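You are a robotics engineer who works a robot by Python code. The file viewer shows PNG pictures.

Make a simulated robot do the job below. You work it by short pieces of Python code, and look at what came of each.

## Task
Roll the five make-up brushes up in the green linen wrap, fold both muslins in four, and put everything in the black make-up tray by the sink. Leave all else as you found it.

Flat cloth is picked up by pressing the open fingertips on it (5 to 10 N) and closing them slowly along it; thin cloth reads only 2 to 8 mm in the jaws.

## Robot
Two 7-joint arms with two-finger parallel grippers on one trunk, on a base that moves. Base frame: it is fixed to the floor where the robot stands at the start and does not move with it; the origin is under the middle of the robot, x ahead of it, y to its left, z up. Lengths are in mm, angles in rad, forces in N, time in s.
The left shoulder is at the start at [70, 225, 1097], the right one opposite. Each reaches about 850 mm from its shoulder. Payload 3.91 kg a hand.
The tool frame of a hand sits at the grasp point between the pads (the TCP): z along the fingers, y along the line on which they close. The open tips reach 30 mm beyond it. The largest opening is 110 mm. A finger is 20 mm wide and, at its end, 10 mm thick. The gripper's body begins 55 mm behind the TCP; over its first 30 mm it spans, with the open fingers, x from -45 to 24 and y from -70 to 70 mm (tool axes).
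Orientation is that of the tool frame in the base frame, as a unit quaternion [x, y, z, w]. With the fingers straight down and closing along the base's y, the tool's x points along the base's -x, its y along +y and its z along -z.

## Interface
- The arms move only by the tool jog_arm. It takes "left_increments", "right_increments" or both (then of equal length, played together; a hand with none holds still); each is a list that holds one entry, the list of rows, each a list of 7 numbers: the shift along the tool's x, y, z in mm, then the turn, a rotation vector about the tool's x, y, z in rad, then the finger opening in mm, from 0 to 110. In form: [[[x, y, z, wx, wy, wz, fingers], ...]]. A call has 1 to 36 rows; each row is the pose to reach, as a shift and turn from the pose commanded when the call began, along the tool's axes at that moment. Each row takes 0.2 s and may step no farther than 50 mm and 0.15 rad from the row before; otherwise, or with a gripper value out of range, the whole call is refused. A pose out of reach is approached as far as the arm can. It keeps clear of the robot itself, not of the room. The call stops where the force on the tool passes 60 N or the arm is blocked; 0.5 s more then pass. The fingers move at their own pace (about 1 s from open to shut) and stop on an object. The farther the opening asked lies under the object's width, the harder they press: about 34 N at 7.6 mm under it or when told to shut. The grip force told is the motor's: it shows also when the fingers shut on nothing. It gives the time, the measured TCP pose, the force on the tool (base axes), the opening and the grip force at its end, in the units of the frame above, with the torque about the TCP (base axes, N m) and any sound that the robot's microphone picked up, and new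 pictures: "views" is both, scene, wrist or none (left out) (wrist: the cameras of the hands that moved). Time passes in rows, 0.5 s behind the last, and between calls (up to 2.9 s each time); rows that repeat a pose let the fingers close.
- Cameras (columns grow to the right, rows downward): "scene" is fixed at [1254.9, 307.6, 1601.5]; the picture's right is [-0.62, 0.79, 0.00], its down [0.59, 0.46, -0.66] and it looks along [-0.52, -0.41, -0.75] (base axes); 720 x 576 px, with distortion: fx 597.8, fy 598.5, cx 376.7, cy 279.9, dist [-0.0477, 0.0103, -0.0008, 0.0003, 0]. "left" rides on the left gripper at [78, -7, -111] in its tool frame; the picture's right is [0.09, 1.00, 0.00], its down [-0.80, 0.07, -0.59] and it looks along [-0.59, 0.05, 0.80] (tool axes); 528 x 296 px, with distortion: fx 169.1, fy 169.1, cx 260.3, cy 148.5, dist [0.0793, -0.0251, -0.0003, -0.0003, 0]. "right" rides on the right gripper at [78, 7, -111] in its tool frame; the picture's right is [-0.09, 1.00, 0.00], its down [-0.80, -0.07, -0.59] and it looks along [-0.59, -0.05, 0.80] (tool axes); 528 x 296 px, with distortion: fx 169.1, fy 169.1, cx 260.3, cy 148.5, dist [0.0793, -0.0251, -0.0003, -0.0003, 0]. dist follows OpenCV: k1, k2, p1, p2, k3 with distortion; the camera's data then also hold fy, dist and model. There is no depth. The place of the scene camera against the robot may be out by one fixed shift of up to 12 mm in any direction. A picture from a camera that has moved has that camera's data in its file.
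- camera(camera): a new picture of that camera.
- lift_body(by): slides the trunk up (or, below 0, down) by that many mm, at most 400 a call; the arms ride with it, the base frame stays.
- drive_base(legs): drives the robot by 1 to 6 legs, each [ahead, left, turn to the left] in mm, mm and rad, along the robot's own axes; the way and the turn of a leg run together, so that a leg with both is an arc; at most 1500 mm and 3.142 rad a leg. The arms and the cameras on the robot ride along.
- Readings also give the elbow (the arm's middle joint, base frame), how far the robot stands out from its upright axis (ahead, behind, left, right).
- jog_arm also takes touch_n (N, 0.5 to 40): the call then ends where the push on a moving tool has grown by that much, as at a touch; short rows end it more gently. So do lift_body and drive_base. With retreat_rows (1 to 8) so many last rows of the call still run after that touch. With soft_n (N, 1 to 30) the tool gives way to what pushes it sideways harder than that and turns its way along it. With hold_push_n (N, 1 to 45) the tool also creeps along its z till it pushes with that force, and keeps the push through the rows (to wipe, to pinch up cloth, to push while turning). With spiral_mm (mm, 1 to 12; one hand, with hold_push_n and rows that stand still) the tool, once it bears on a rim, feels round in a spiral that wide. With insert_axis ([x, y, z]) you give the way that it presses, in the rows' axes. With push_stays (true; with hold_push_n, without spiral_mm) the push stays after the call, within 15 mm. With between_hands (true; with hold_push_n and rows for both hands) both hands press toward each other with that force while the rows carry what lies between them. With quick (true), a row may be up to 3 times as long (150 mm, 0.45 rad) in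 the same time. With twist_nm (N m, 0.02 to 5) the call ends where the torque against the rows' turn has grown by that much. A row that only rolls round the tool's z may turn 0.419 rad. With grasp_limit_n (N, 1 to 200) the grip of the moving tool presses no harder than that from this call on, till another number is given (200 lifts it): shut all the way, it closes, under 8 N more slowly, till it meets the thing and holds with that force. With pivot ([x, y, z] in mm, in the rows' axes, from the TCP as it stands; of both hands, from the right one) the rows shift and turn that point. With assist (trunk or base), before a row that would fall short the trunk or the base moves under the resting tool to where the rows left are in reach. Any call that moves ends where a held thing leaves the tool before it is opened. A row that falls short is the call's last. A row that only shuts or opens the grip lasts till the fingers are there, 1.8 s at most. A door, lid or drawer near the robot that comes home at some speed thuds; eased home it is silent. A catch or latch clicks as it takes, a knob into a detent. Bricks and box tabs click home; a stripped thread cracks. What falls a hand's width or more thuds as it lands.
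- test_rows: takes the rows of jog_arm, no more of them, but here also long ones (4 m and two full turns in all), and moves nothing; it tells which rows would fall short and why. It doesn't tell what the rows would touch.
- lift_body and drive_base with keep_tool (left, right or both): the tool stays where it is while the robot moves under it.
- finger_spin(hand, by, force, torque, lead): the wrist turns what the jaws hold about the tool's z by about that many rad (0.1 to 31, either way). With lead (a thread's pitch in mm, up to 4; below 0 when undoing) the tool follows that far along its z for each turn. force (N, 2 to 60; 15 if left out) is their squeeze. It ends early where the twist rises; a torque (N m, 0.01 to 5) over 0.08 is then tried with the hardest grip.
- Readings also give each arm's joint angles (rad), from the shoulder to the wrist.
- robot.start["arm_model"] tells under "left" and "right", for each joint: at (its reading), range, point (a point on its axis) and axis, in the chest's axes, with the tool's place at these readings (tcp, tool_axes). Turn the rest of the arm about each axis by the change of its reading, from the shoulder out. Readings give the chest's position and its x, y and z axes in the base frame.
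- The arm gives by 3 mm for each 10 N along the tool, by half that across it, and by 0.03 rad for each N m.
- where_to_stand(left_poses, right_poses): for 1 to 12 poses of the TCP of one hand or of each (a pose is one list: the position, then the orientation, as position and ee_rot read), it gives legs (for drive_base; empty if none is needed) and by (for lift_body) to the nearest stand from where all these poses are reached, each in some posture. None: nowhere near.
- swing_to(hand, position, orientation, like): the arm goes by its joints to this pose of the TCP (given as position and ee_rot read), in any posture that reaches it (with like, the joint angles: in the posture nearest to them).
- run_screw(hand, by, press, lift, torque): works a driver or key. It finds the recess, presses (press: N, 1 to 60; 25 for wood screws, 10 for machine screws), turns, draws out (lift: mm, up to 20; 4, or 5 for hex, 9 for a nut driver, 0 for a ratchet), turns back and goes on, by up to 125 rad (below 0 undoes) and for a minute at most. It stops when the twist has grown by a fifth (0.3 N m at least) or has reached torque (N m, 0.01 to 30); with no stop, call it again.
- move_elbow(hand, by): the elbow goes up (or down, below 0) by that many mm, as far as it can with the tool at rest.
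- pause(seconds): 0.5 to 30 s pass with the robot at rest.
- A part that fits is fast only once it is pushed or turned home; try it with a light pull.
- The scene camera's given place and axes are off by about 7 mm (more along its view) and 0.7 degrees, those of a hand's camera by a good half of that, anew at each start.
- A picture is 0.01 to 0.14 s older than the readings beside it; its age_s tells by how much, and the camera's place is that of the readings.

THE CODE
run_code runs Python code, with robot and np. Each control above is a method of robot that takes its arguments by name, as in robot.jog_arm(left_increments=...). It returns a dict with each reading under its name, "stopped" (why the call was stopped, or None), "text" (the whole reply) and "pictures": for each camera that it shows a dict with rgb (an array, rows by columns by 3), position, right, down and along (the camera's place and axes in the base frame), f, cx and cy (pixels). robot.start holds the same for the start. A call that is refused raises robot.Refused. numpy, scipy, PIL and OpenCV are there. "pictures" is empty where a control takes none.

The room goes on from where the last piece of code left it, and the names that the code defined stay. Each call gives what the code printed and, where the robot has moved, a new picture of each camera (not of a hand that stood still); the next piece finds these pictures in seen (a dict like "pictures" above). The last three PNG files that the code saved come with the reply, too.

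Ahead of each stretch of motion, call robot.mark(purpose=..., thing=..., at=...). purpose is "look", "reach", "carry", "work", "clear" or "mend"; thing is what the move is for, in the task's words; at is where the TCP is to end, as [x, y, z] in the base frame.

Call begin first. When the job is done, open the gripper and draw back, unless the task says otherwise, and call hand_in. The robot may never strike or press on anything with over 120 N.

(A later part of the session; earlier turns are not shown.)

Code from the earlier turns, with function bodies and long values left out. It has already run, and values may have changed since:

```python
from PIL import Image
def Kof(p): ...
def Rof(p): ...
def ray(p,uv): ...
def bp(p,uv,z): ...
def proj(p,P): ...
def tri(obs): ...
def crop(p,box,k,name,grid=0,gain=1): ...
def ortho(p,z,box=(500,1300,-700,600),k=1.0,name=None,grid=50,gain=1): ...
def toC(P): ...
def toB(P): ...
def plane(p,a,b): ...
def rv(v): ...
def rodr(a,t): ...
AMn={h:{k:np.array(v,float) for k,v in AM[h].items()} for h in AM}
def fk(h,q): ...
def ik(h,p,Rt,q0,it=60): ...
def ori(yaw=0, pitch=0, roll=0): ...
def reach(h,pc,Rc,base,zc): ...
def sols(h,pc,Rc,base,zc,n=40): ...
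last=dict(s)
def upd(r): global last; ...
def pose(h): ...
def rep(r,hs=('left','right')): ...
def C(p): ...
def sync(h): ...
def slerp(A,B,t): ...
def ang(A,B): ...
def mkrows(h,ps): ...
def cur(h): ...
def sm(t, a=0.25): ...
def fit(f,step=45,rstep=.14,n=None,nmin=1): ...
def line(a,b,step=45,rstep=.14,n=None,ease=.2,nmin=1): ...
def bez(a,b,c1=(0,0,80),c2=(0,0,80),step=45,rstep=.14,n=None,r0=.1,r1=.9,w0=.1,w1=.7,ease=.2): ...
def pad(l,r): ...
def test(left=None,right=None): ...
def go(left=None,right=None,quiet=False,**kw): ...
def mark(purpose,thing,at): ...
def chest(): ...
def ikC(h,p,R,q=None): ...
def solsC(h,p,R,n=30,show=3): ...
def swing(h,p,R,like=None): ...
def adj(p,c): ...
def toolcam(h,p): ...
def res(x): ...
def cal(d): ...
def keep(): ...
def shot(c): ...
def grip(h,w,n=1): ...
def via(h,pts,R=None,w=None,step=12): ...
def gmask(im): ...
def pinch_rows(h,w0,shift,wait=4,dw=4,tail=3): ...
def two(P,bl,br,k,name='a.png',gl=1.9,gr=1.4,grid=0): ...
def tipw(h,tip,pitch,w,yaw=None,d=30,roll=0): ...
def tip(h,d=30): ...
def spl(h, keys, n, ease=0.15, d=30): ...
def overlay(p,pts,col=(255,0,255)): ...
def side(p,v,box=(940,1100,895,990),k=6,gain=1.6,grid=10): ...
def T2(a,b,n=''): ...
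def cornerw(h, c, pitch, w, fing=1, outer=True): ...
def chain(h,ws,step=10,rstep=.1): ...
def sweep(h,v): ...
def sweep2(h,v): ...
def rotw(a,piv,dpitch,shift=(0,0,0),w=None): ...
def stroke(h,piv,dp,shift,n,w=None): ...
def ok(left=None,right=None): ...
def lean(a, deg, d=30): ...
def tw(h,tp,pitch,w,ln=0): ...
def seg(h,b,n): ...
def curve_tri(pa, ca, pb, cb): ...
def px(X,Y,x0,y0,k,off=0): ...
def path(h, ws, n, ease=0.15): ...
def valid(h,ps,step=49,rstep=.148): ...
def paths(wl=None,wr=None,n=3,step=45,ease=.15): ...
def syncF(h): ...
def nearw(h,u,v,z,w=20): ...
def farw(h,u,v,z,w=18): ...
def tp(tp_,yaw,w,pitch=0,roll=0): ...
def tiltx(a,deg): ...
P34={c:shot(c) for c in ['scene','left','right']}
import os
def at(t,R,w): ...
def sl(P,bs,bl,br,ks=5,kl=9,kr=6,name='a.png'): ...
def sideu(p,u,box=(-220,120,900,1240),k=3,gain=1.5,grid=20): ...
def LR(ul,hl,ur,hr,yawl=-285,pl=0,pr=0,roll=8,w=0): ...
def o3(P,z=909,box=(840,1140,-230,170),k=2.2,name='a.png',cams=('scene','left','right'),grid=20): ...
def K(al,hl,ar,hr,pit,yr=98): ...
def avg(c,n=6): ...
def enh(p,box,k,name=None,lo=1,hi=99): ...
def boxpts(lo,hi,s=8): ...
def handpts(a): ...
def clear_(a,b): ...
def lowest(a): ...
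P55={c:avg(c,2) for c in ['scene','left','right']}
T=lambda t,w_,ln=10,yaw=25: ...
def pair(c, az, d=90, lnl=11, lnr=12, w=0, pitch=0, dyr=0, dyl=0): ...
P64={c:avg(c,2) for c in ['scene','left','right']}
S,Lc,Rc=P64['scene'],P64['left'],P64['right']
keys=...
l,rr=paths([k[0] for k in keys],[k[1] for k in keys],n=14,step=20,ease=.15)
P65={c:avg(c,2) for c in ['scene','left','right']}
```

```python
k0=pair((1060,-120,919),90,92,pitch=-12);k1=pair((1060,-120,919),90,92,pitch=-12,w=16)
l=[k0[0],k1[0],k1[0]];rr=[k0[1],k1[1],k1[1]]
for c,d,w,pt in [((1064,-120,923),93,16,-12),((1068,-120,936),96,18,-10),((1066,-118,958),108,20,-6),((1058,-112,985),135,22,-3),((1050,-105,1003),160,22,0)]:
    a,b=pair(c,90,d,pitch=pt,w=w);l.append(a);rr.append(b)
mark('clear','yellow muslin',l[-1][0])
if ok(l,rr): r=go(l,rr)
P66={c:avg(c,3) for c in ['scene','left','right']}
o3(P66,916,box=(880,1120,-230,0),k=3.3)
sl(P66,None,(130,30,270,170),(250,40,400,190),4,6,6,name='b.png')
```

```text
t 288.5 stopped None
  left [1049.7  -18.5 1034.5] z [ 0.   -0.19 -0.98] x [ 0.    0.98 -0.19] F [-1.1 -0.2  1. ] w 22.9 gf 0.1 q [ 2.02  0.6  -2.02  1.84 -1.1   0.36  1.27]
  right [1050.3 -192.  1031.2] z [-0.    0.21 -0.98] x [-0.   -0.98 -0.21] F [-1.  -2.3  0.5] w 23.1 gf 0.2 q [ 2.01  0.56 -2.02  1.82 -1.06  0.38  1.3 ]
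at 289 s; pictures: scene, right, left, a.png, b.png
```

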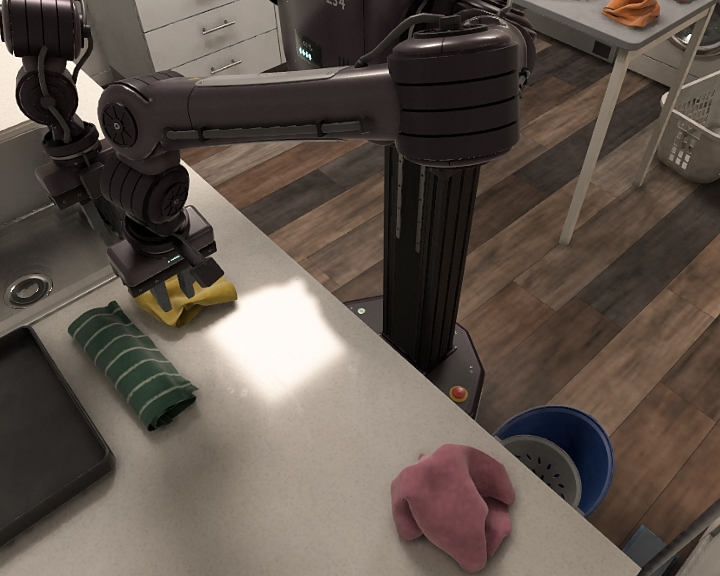

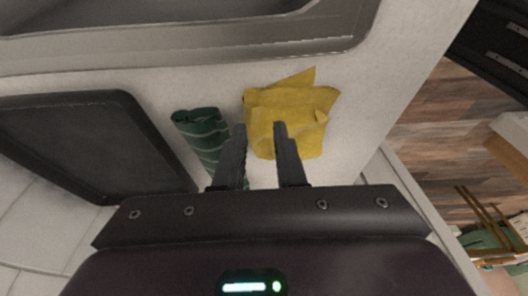

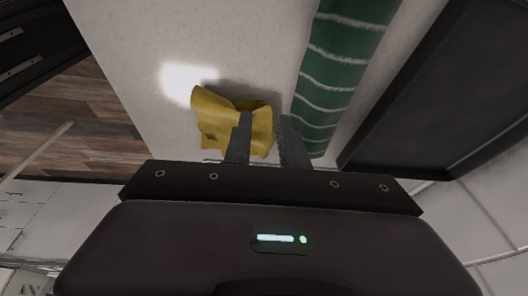

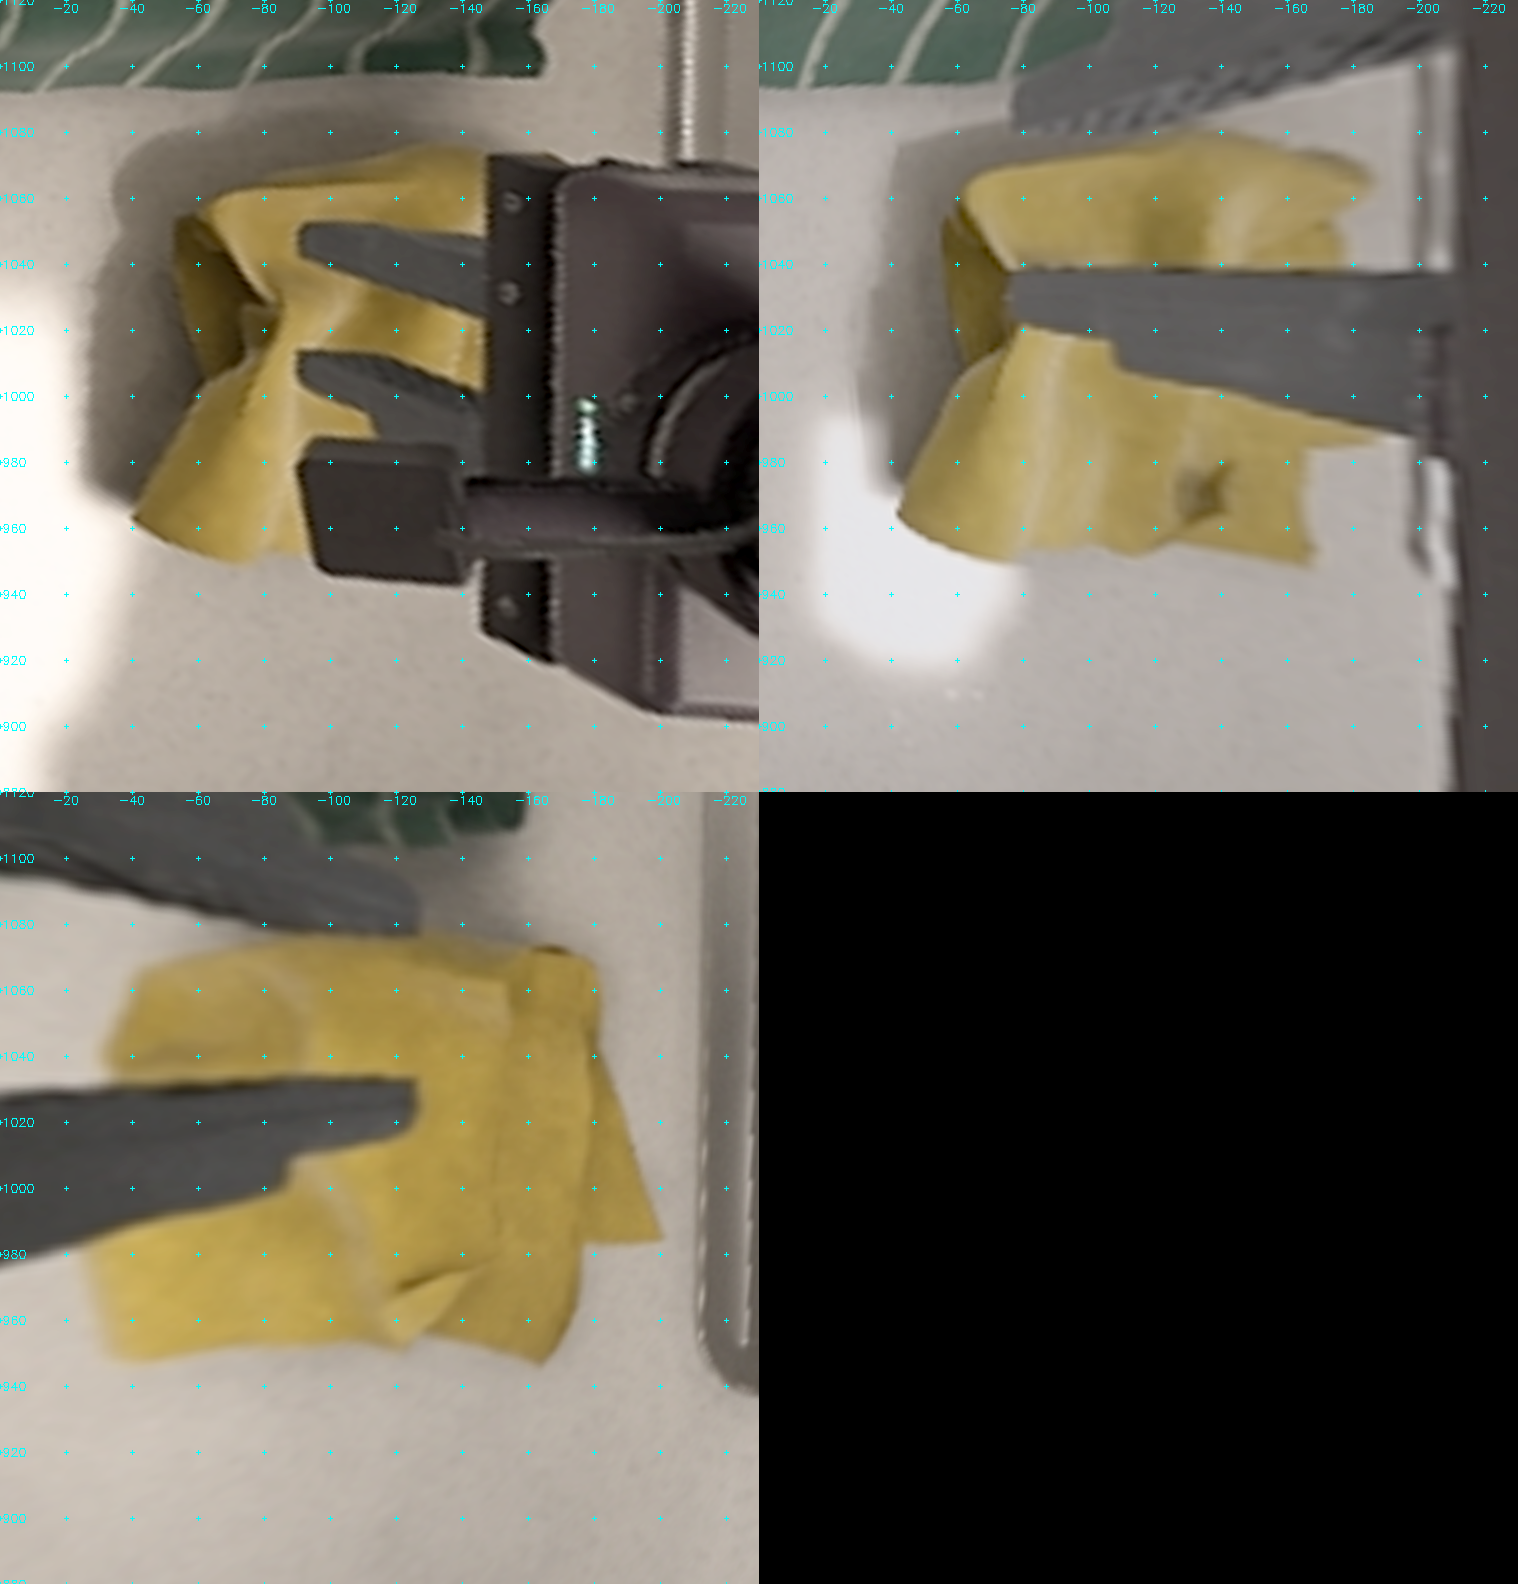

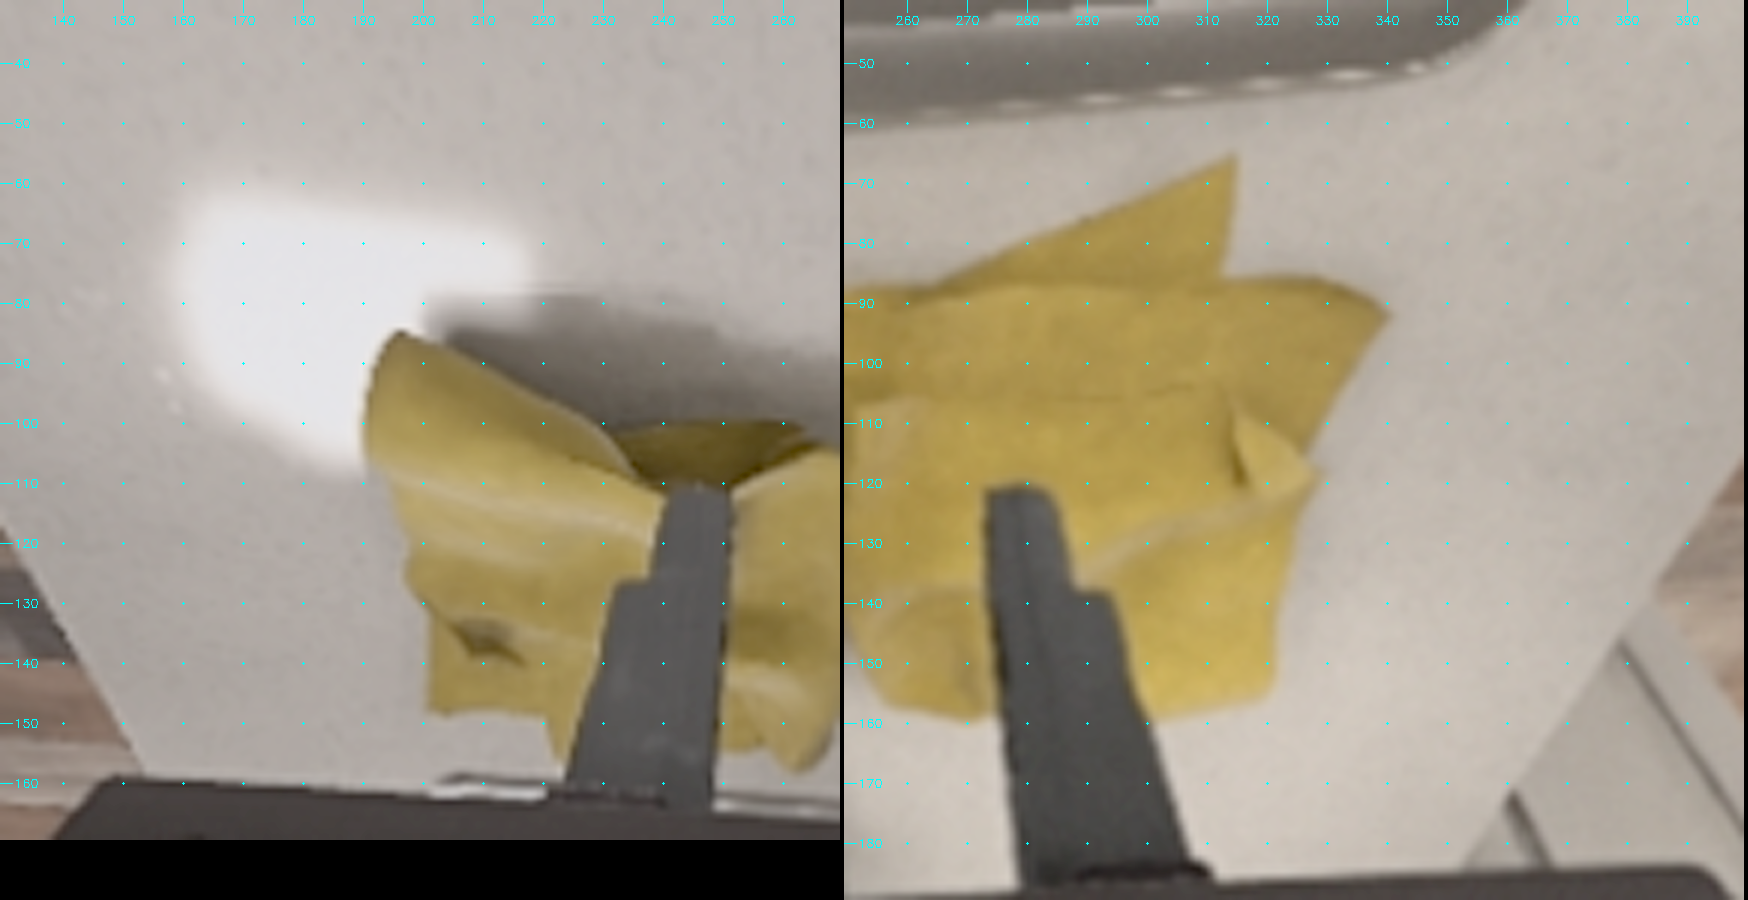

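```python
Sa=avg('scene',6)
crop(Sa,(380,430,530,576),7,'a.png',gain=1.3,grid=10)
ims=[]
for p,b,k in [(P34['left'],(0,0,130,150),5),(P55['left'],(0,85,90,195),6),(P55['right'],(400,170,510,250),6)]:
    crop(p,b,k,'_t.png',gain=1.5,grid=10);ims.append(np.array(Image.open('_t.png')))
os.remove('_t.png');H=max(len(a) for a in ims)
Image.fromarray(np.hstack([np.pad(a,((0,H-len(a)),(0,4),(0,0))) for a in ims])).save('b.png')
Lc,Rc=P66['left'],P66['right']
print('Y1',tri([(Lc,(206,134)),(Rc,(317,123))]))
print('crease ends',tri([(Lc,(217,140)),(Rc,(313,104))]),tri([(Lc,(203,133)),(Rc,(329,118))]))
print('Y4',tri([(Lc,(201,148)),(Rc,(340.5,92))]))
```

```text
Y1 (array([ 967.9 , -121.72,  923.63]), [array([ 1.2, -0.2]), array([1.4, 0.2])])
crease ends (array([ 977.89, -147.24,  911.66]), [array([-0.6,  0.1]), array([-0.7, -0.1])]) (array([ 956.08, -126.59,  918.77]), [array([-2. ,  0.4]), array([-2.4, -0.3])])
Y4 (array([ 948.17, -165.49,  917.45]), [array([-0.6,  0.1]), array([-0.9, -0.1])])
at 289 s; pictures: a.png, b.png
```

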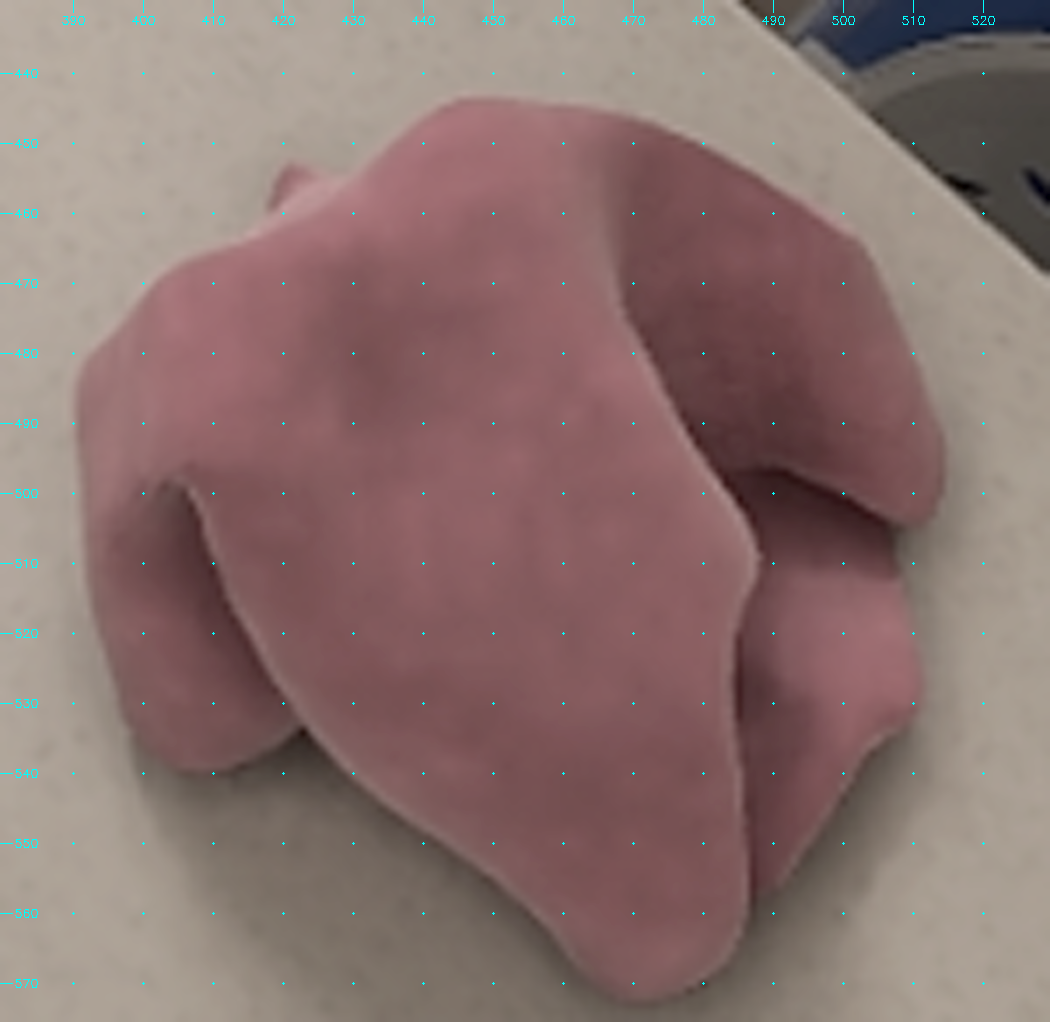

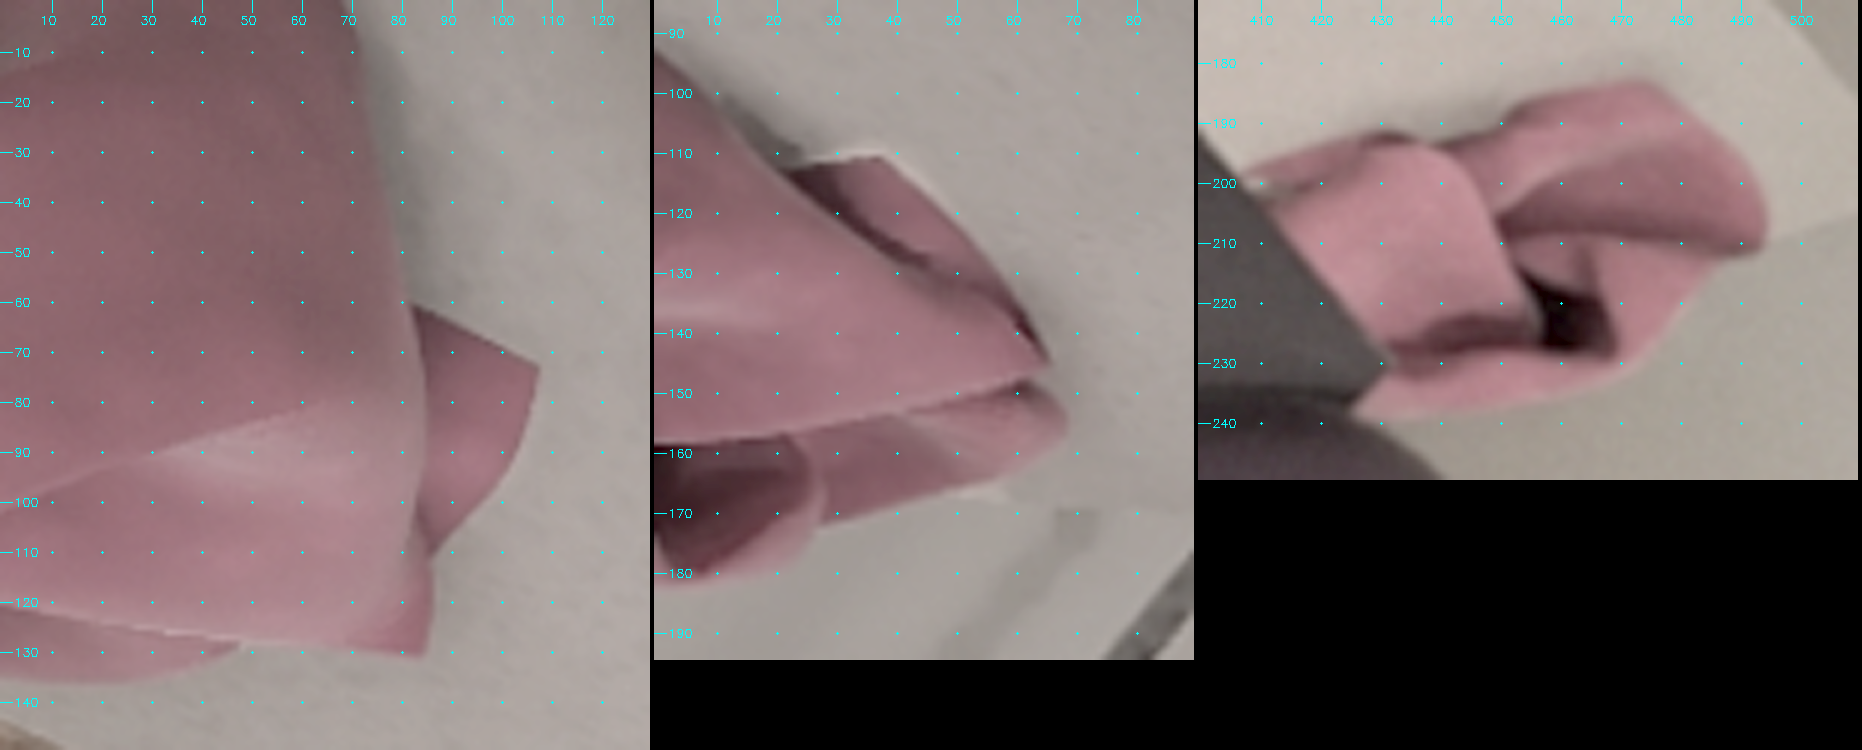

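```python
wl=[lean(tp((1020,130,1040),-92,35),6),tp((970,350,1030),-100,55)]
wr=[lean(tp((1020,-150,975),90,10),8),tp((988,-110,945),92,3),tp((986,-108,924),92,3)]
l,rr=paths(wl,wr,n=10,step=45,ease=.2)
print(len(l),[round(clear_(a,b)) for a,b in zip(l,rr)])
mark('reach','pink muslin',l[-1][0])
if ok(l,rr): r=go(l,rr)
P67={c:avg(c,3) for c in ['scene','left','right']}
sl(P67,(130,230,260,340),None,(200,60,360,190),7,6,6,name='b.png')
crop(P67['left'],(150,0,400,170),5,'a.png',gain=1.5,grid=10)
```

```text
11 [108, 129, 160, 190, 218, 242, 265, 291, 323, 350, 359]
TEST: left hand would fall short: row 9, 10, 11 (row 9: joint 3, 5 at its end (1 is at the shoulder); short by 40.0 mm and 0.035 rad; another posture of the arm reaches the last pose; with assist the robot looks for a place from which the rows are in reach)
at 289 s; pictures: scene, b.png, a.png
```

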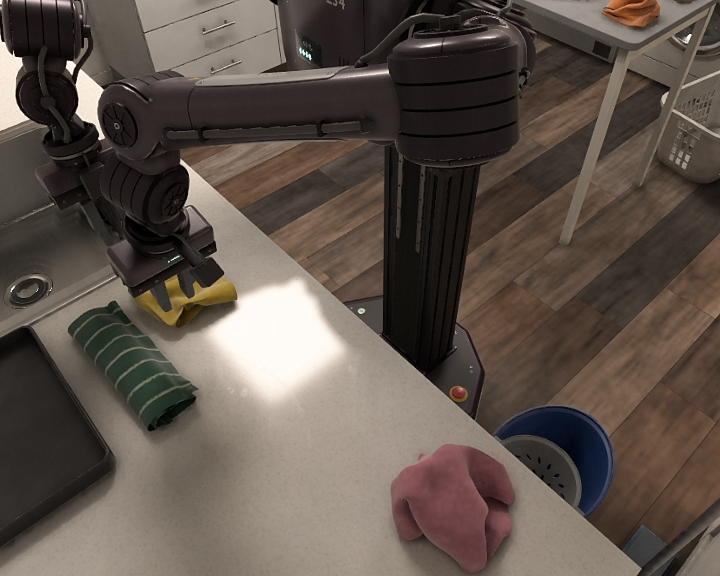

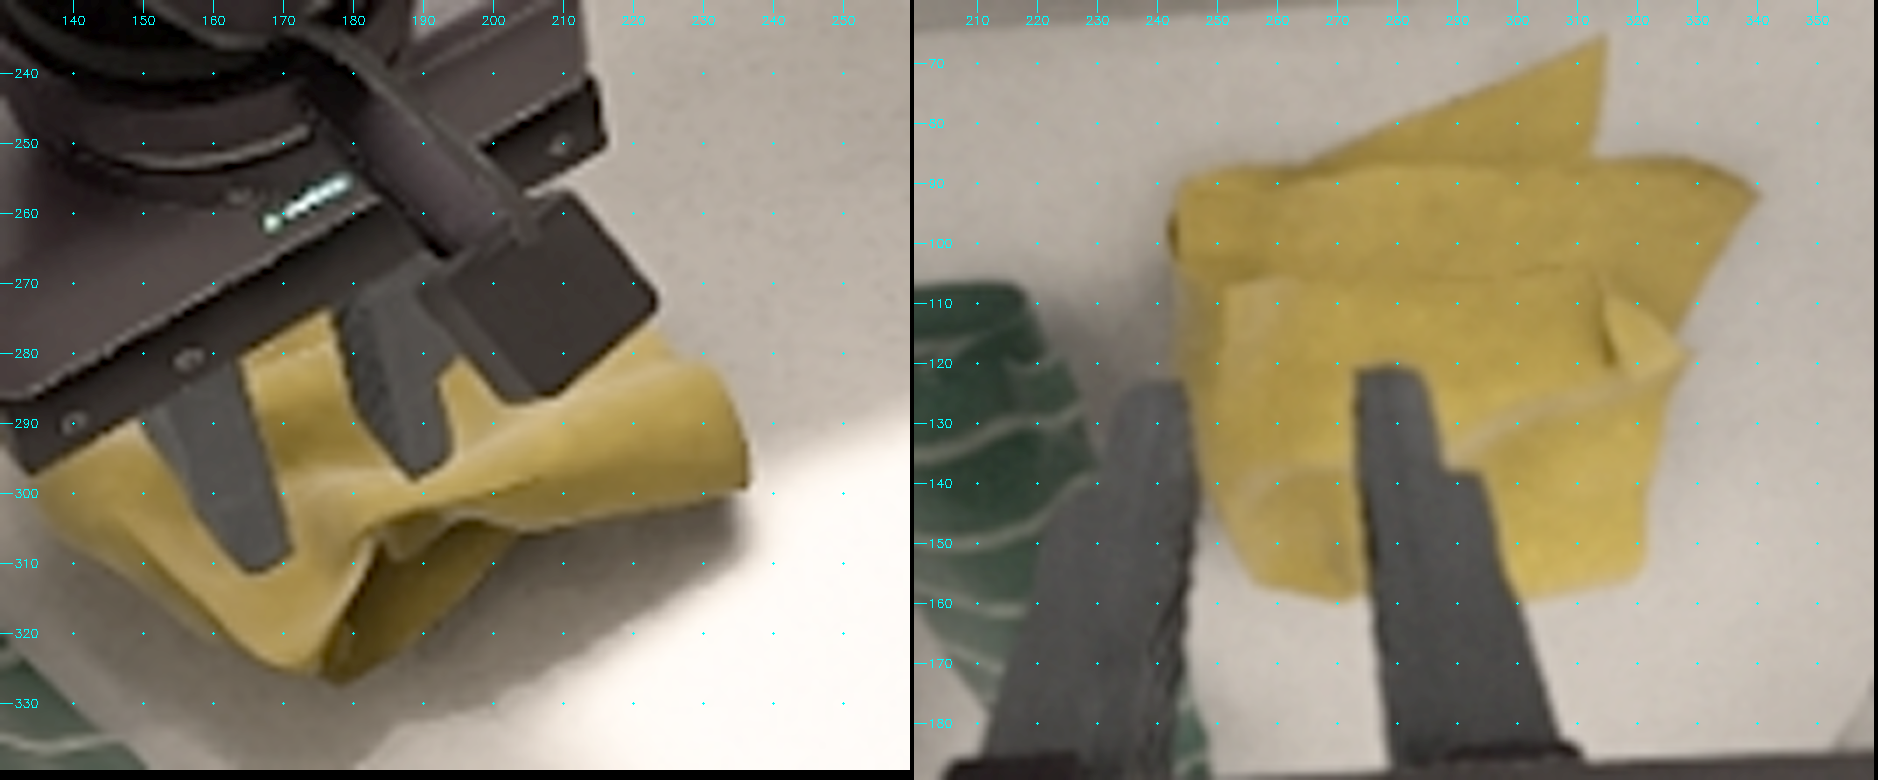

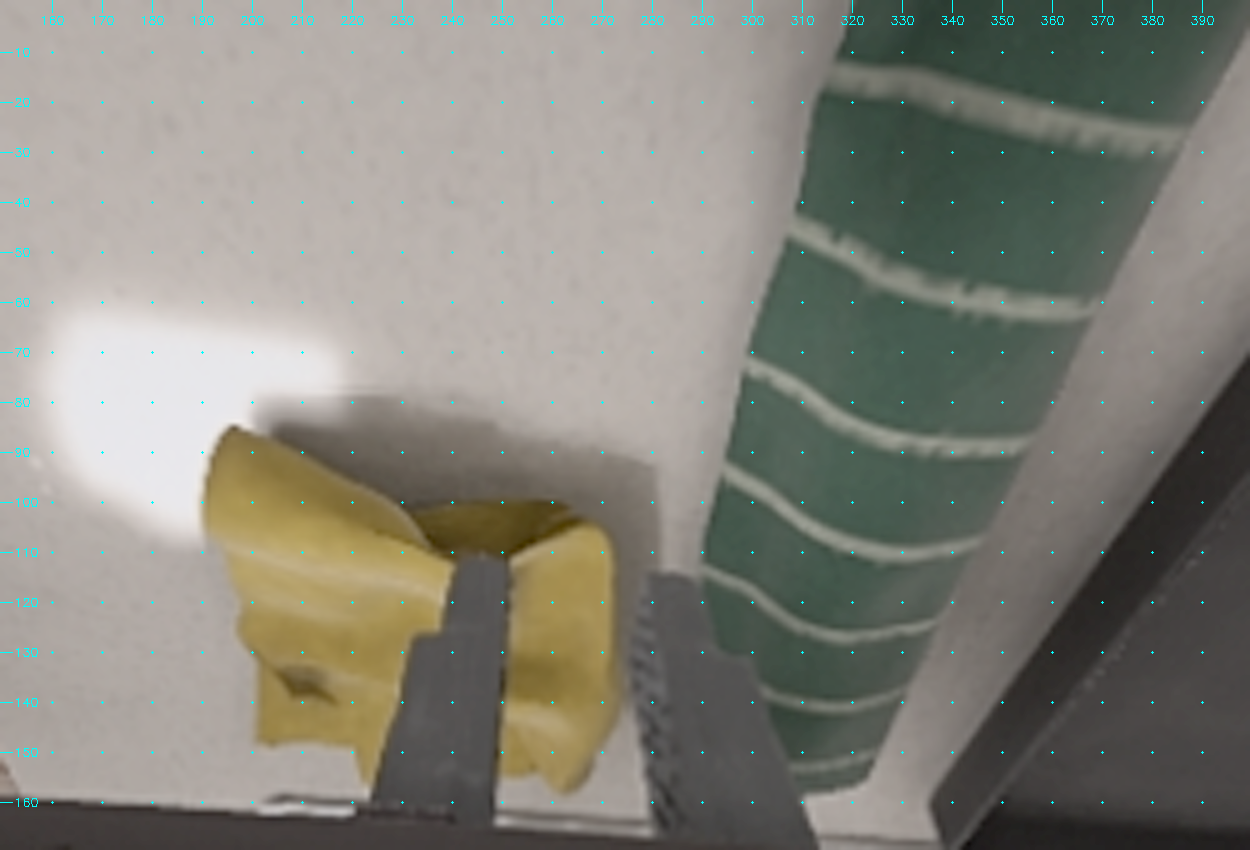

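```python
for roll in (15,25,35):
    for yaw in (-90,-125):
        wl=[tp((1020,150,1040),-92,35,0,0),tp((975,345,1025),yaw,55,0,roll),tp((965,395,940),yaw,55,0,roll)]
        l=path('left',wl,24)
        print(roll,yaw,valid('left',l,50),ok(l),ikC('left',l[-1][0],l[-1][1]))
```

```text
TEST: left hand would fall short: row 16, 17, 18, 19, 20, 21, 22, 23, 24 (row 16: joint 3, 5 at its end (1 is at the shoulder); short by 23.0 mm and 0.035 rad; another posture of the arm reaches the last pose; with assist the robot looks for a place from which the rows are in reach)
15 -90 True False (array([ 2.34,  1.39, -2.54,  1.81, -1.44, -0.17,  0.37]), False)
TEST: left hand would fall short: row 16, 17, 18, 19, 20, 21, 22, 23, 24 (row 16: joint 3, 5 at its end (1 is at the shoulder); short by 22.0 mm and 0.07 rad; another posture of the arm reaches the last pose; with assist the robot looks for a place from which the rows are in reach)
15 -125 True False (array([ 2.34,  1.39, -2.54,  1.81, -1.44, -0.17, -0.24]), False)
TEST: left hand would fall short: row 15, 16, 17, 18, 19, 20, 21, 22, 23, 24 (row 15: joint 3, 5 at its end (1 is at the shoulder); short by 4.0 mm and 0.0 rad; another posture of the arm reaches the last pose; with assist the robot looks for a place from which the rows are in reach)
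25 -90 True False (array([ 2.25,  1.28, -2.54,  1.86, -1.44, -0.29,  0.54]), False)
TEST: left hand would fall short: row 15, 16, 17, 18, 19, 20, 21, 22, 23, 24 (row 15: joint 3, 5 at its end (1 is at the shoulder); short by 5.0 mm and 0.017 rad; another posture of the arm reaches the last pose; with assist the robot looks for a place from which the rows are in reach)
25 -125 True False (array([ 2.25,  1.28, -2.54,  1.86, -1.44, -0.29, -0.08]), False)
TEST: left hand would fall short: row 15, 16, 17, 18, 19, 20, 21, 22, 23, 24 (row 15: joint 3, 5 at its end (1 is at the shoulder); short by 6.0 mm and 0.017 rad; another posture of the arm reaches the last pose; with assist the robot looks for a place from which the rows are in reach)
35 -90 True False (array([ 2.13,  1.14, -2.54,  1.87, -1.44, -0.39,  0.7 ]), False)
TEST: left hand would fall short: row 15, 16, 17, 18, 19, 20, 21, 22, 23, 24 (row 15: joint 3, 5 at its end (1 is at the shoulder); short by 9.0 mm and 0.035 rad; another posture of the arm reaches the last pose; with assist the robot looks for a place from which the rows are in reach)
35 -125 True False (array([ 2.13,  1.14, -2.54,  1.87, -1.44, -0.39,  0.09]), False)
at 289 s; pictures: scene
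```

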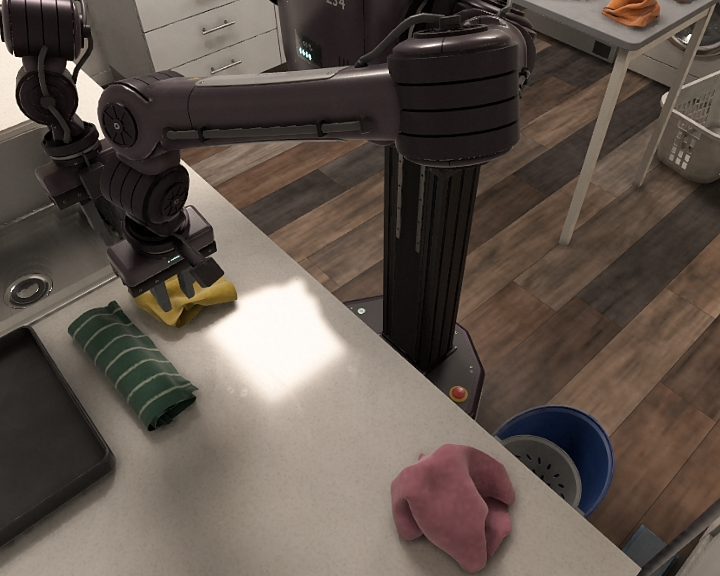

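```python
for tgt in [(965,350,945),(965,385,945),(975,350,1020)]:
    print(tgt)
    for pit in (-35,-20,0,20,35):
        o=[]
        for roll in (-20,0,20,40):
            a=tp(tgt,-100,55,pit,roll);q,k=ikC('left',a[0],a[1]);o.append((roll,int(k),round(float(q[2]),2),round(float(q[4]),2)))
        print('  ',pit,o)
a=tp((965,385,945),-100,55);solsC('left',a[0],a[1],n=60,show=6);
print(last['left_joint angles'],AMn['left']['range'].round(2).tolist())
```

```text
(965, 350, 945)
   -35 [(-20, 0, -2.54, -1.44), (0, 0, -2.54, -1.44), (20, 0, -2.54, -1.44), (40, 0, -2.54, -1.44)]
   -20 [(-20, 0, -2.54, -1.44), (0, 0, -2.54, -1.44), (20, 0, -2.54, -1.44), (40, 0, -2.54, -1.44)]
   0 [(-20, 1, -2.36, -1.42), (0, 1, -2.51, -1.44), (20, 0, -2.54, -1.44), (40, 0, -2.54, -1.44)]
   20 [(-20, 1, -2.18, -1.32), (0, 1, -2.26, -1.39), (20, 1, -2.52, -1.44), (40, 0, -2.54, -1.44)]
   35 [(-20, 1, -2.13, -1.13), (0, 1, -2.17, -1.12), (20, 1, -2.36, -1.05), (40, 0, -2.54, -1.44)]
(965, 385, 945)
   -35 [(-20, 0, -2.54, -1.44), (0, 0, -2.54, -1.44), (20, 0, -2.54, -1.44), (40, 0, -2.54, -1.44)]
   -20 [(-20, 0, -2.54, -1.44), (0, 0, -2.54, -1.44), (20, 0, -2.54, -1.44), (40, 0, -2.54, -1.44)]
   0 [(-20, 1, -2.41, -1.44), (0, 0, -2.54, -1.44), (20, 0, -2.54, -1.44), (40, 0, -2.54, -1.44)]
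   20 [(-20, 1, -2.18, -1.34), (0, 1, -2.23, -1.39), (20, 1, -2.35, -1.39), (40, 0, -2.54, -1.44)]
   35 [(-20, 1, -2.12, -1.17), (0, 1, -2.14, -1.15), (20, 1, -2.3, -1.04), (40, 1, -2.53, -1.28)]
(975, 350, 1020)
   -35 [(-20, 0, -2.54, -1.44), (0, 0, -2.54, -1.44), (20, 0, -2.54, -1.44), (40, 0, -2.54, -1.44)]
   -20 [(-20, 0, -2.54, -1.44), (0, 0, -2.54, -1.44), (20, 0, -2.54, -1.44), (40, 0, -2.54, -1.44)]
   0 [(-20, 0, -2.54, -1.44), (0, 0, -2.54, -1.44), (20, 0, -2.54, -1.44), (40, 0, -2.54, -1.44)]
   20 [(-20, 1, -1.83, -1.44), (0, 1, -1.66, -1.44), (20, 0, -2.54, -1.44), (40, 0, -2.54, -1.44)]
   35 [(-20, 1, -1.99, -1.38), (0, 1, -2.03, -1.42), (20, 1, -2.12, -1.44), (40, 0, -2.54, -1.44)]
   0.29 [-0.32  1.89 -0.    1.75 -1.18  0.24  0.11] [ 694.  397. 1338.]
   0.26 [ 1.85 -0.06  1.91  1.74  1.21  0.22  1.29] [ 935.  114. 1332.]
   0.25 [ 1.85 -0.06  1.9   1.74  1.21  0.22  1.29] [ 936.  113. 1331.]
   0.21 [-0.43  2.35 -0.34  1.83 -0.56  0.48  0.4 ] [ 748.  330. 1436.]
   0.17 [-0.36  1.79  0.12  1.73 -1.3   0.17  0.06] [ 688.  405. 1312.]
   0.17 [-0.36  1.79  0.12  1.73 -1.3   0.17  0.06] [ 688.  405. 1311.]
[2.023, 0.595, -2.016, 1.841, -1.101, 0.365, 1.271] [[-1.15, 2.97], [-0.4, 2.57], [-2.57, 2.57], [0.03, 2.51], [-1.47, 1.47], [-2.01, 2.01], [-3.0, 3.0]]
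at 289 s; pictures: none, as the robot has not moved
```

```python
wl=[tp((1020,130,1030),-92,35,12,-12),tp((955,350,1015),-105,55,26,-12)]
l,rr=paths(wl,wr,n=10,step=45,ease=.2)
print(len(l),[round(clear_(a,b)) for a,b in zip(l,rr)],ok(l+line(l[-1],tp((965,390,940),-105,55,26,-12))))
mark('reach','pink muslin',l[-1][0])
if ok(l,rr): r=go(l,rr)
P67={c:avg(c,3) for c in ['scene','left','right']}
sl(P67,(130,230,260,340),None,(200,60,360,190),7,6,6,name='b.png')
crop(P67['left'],(150,0,400,170),5,'a.png',gain=1.5,grid=10)
```

```text
12 [108, 127, 158, 189, 218, 243, 265, 289, 315, 348, 372, 381] True
t 291.4 stopped None
  left [ 941.8  357.7 1043.1] z [ 0.43 -0.21 -0.88] x [ 0.32  0.94 -0.07] F [-0.9 -0.1  1.5] w 54.9 gf 0.0 q [ 1.83  2.   -1.65  2.04 -1.29  0.17 -0.22]
  right [ 985.5 -107.7  952.9] z [-0.01  0.   -1.  ] x [ 0.03 -1.   -0.  ] F [1.3 0.1 1.9] w 0.0 gf 18.1 q [ 1.87  0.17 -2.02  1.78 -1.12  0.21  1.57]
at 291 s; pictures: scene, right, left, b.png, a.png
```

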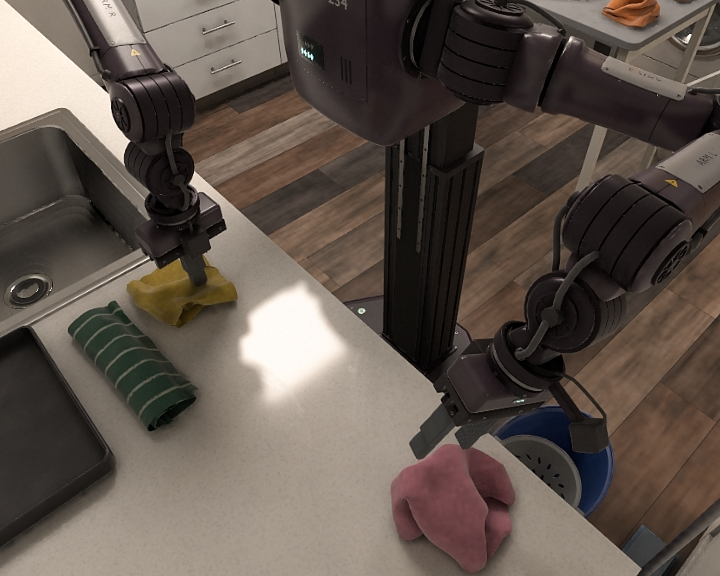

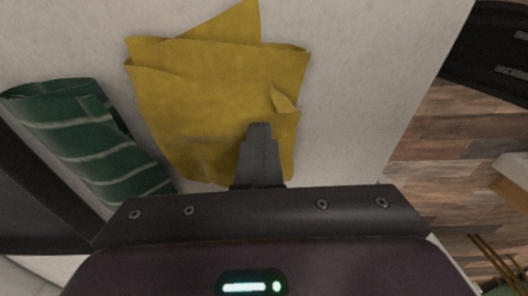

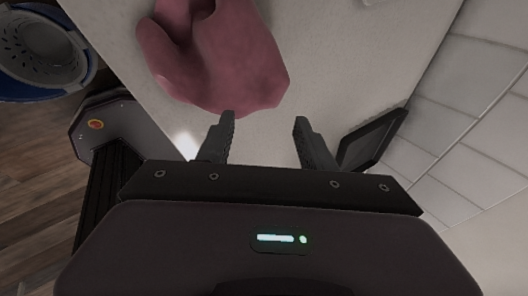

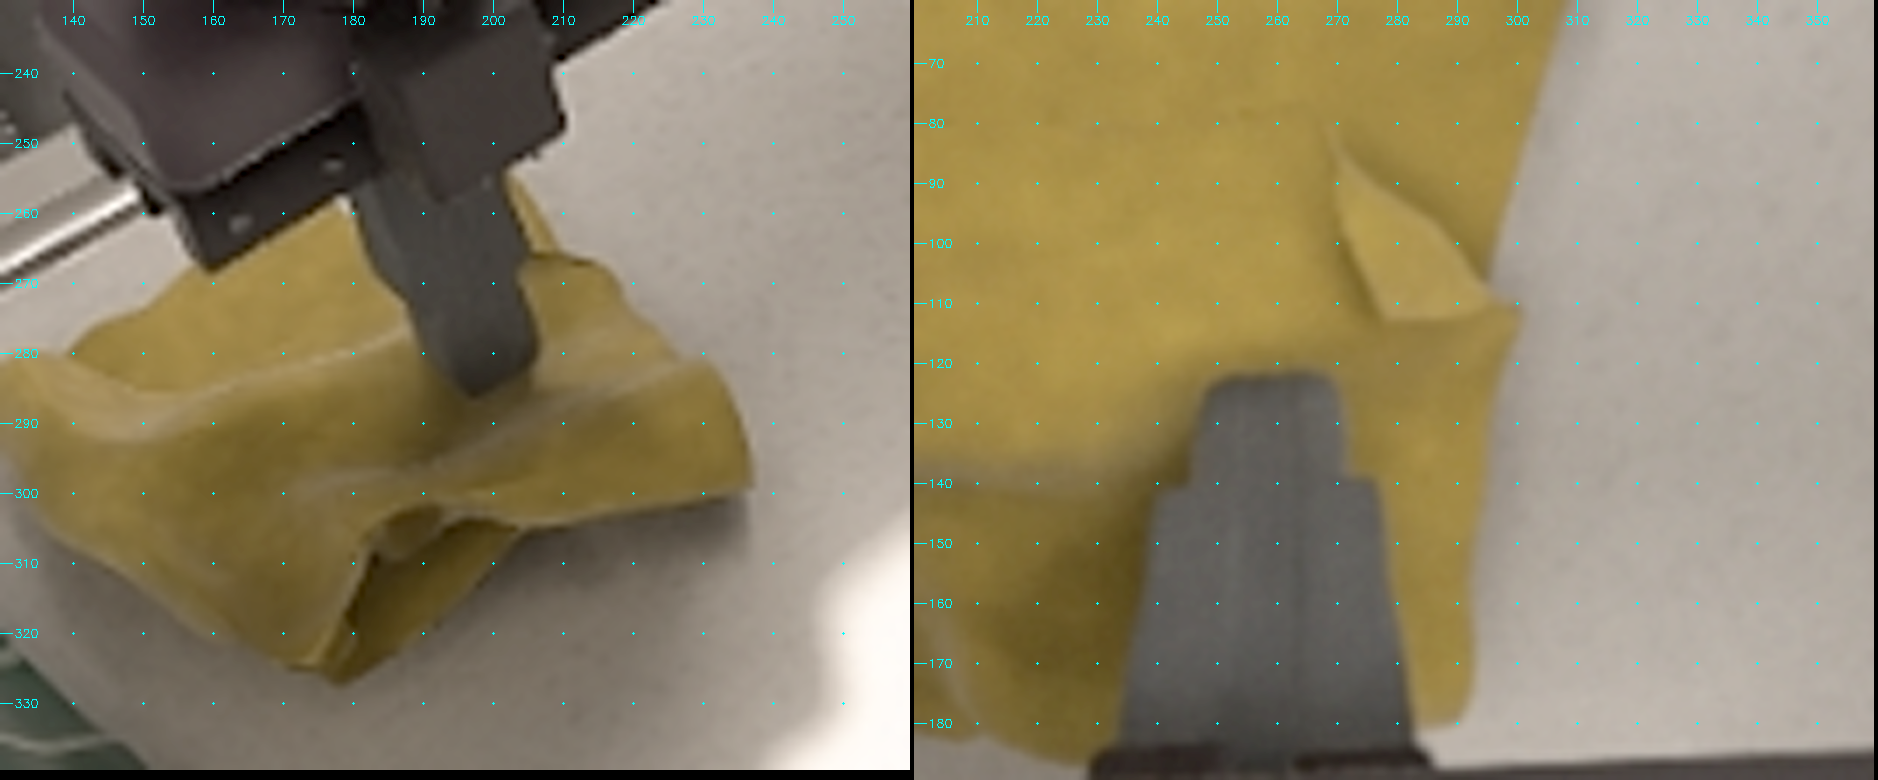

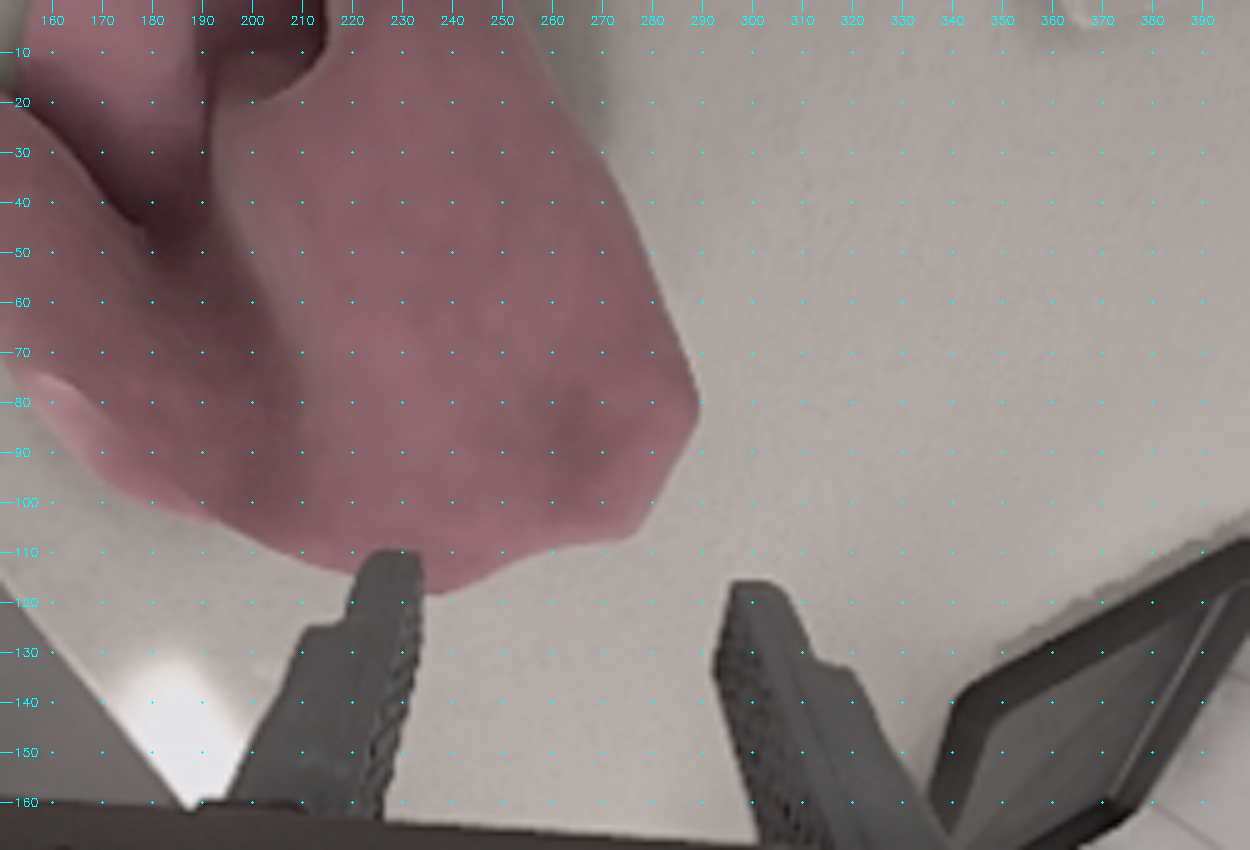

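```python
a=tp((985,-109,915),92,0);d=np.array([-.5,-.866,0])
rr=[a]*3+[(a[0]+d*s,a[1],0) for s in (3,8,14,20,24)]
mark('work','yellow muslin: smooth the top corner',rr[-1][0])
r=go(None,rr,hold_push_n=4);syncF('right')
P68={c:avg(c,3) for c in ['scene','right']}
sl(P68,(130,230,260,340),None,(100,0,360,190),7,6,4,name='b.png')
o3(P68,914,box=(900,1100,-230,-20),k=4,cams=('scene','right'))
```

```text
t 293.4 stopped None
  right [ 973.  -128.6  943. ] z [-0.01  0.   -1.  ] x [ 0.03 -1.   -0.  ] F [-0.   0.8  2.9] w 0.0 gf 19.7 q [ 1.85  0.23 -2.03  1.87 -1.11  0.16  1.57]
at 293 s; pictures: scene, right, b.png, a.png
```

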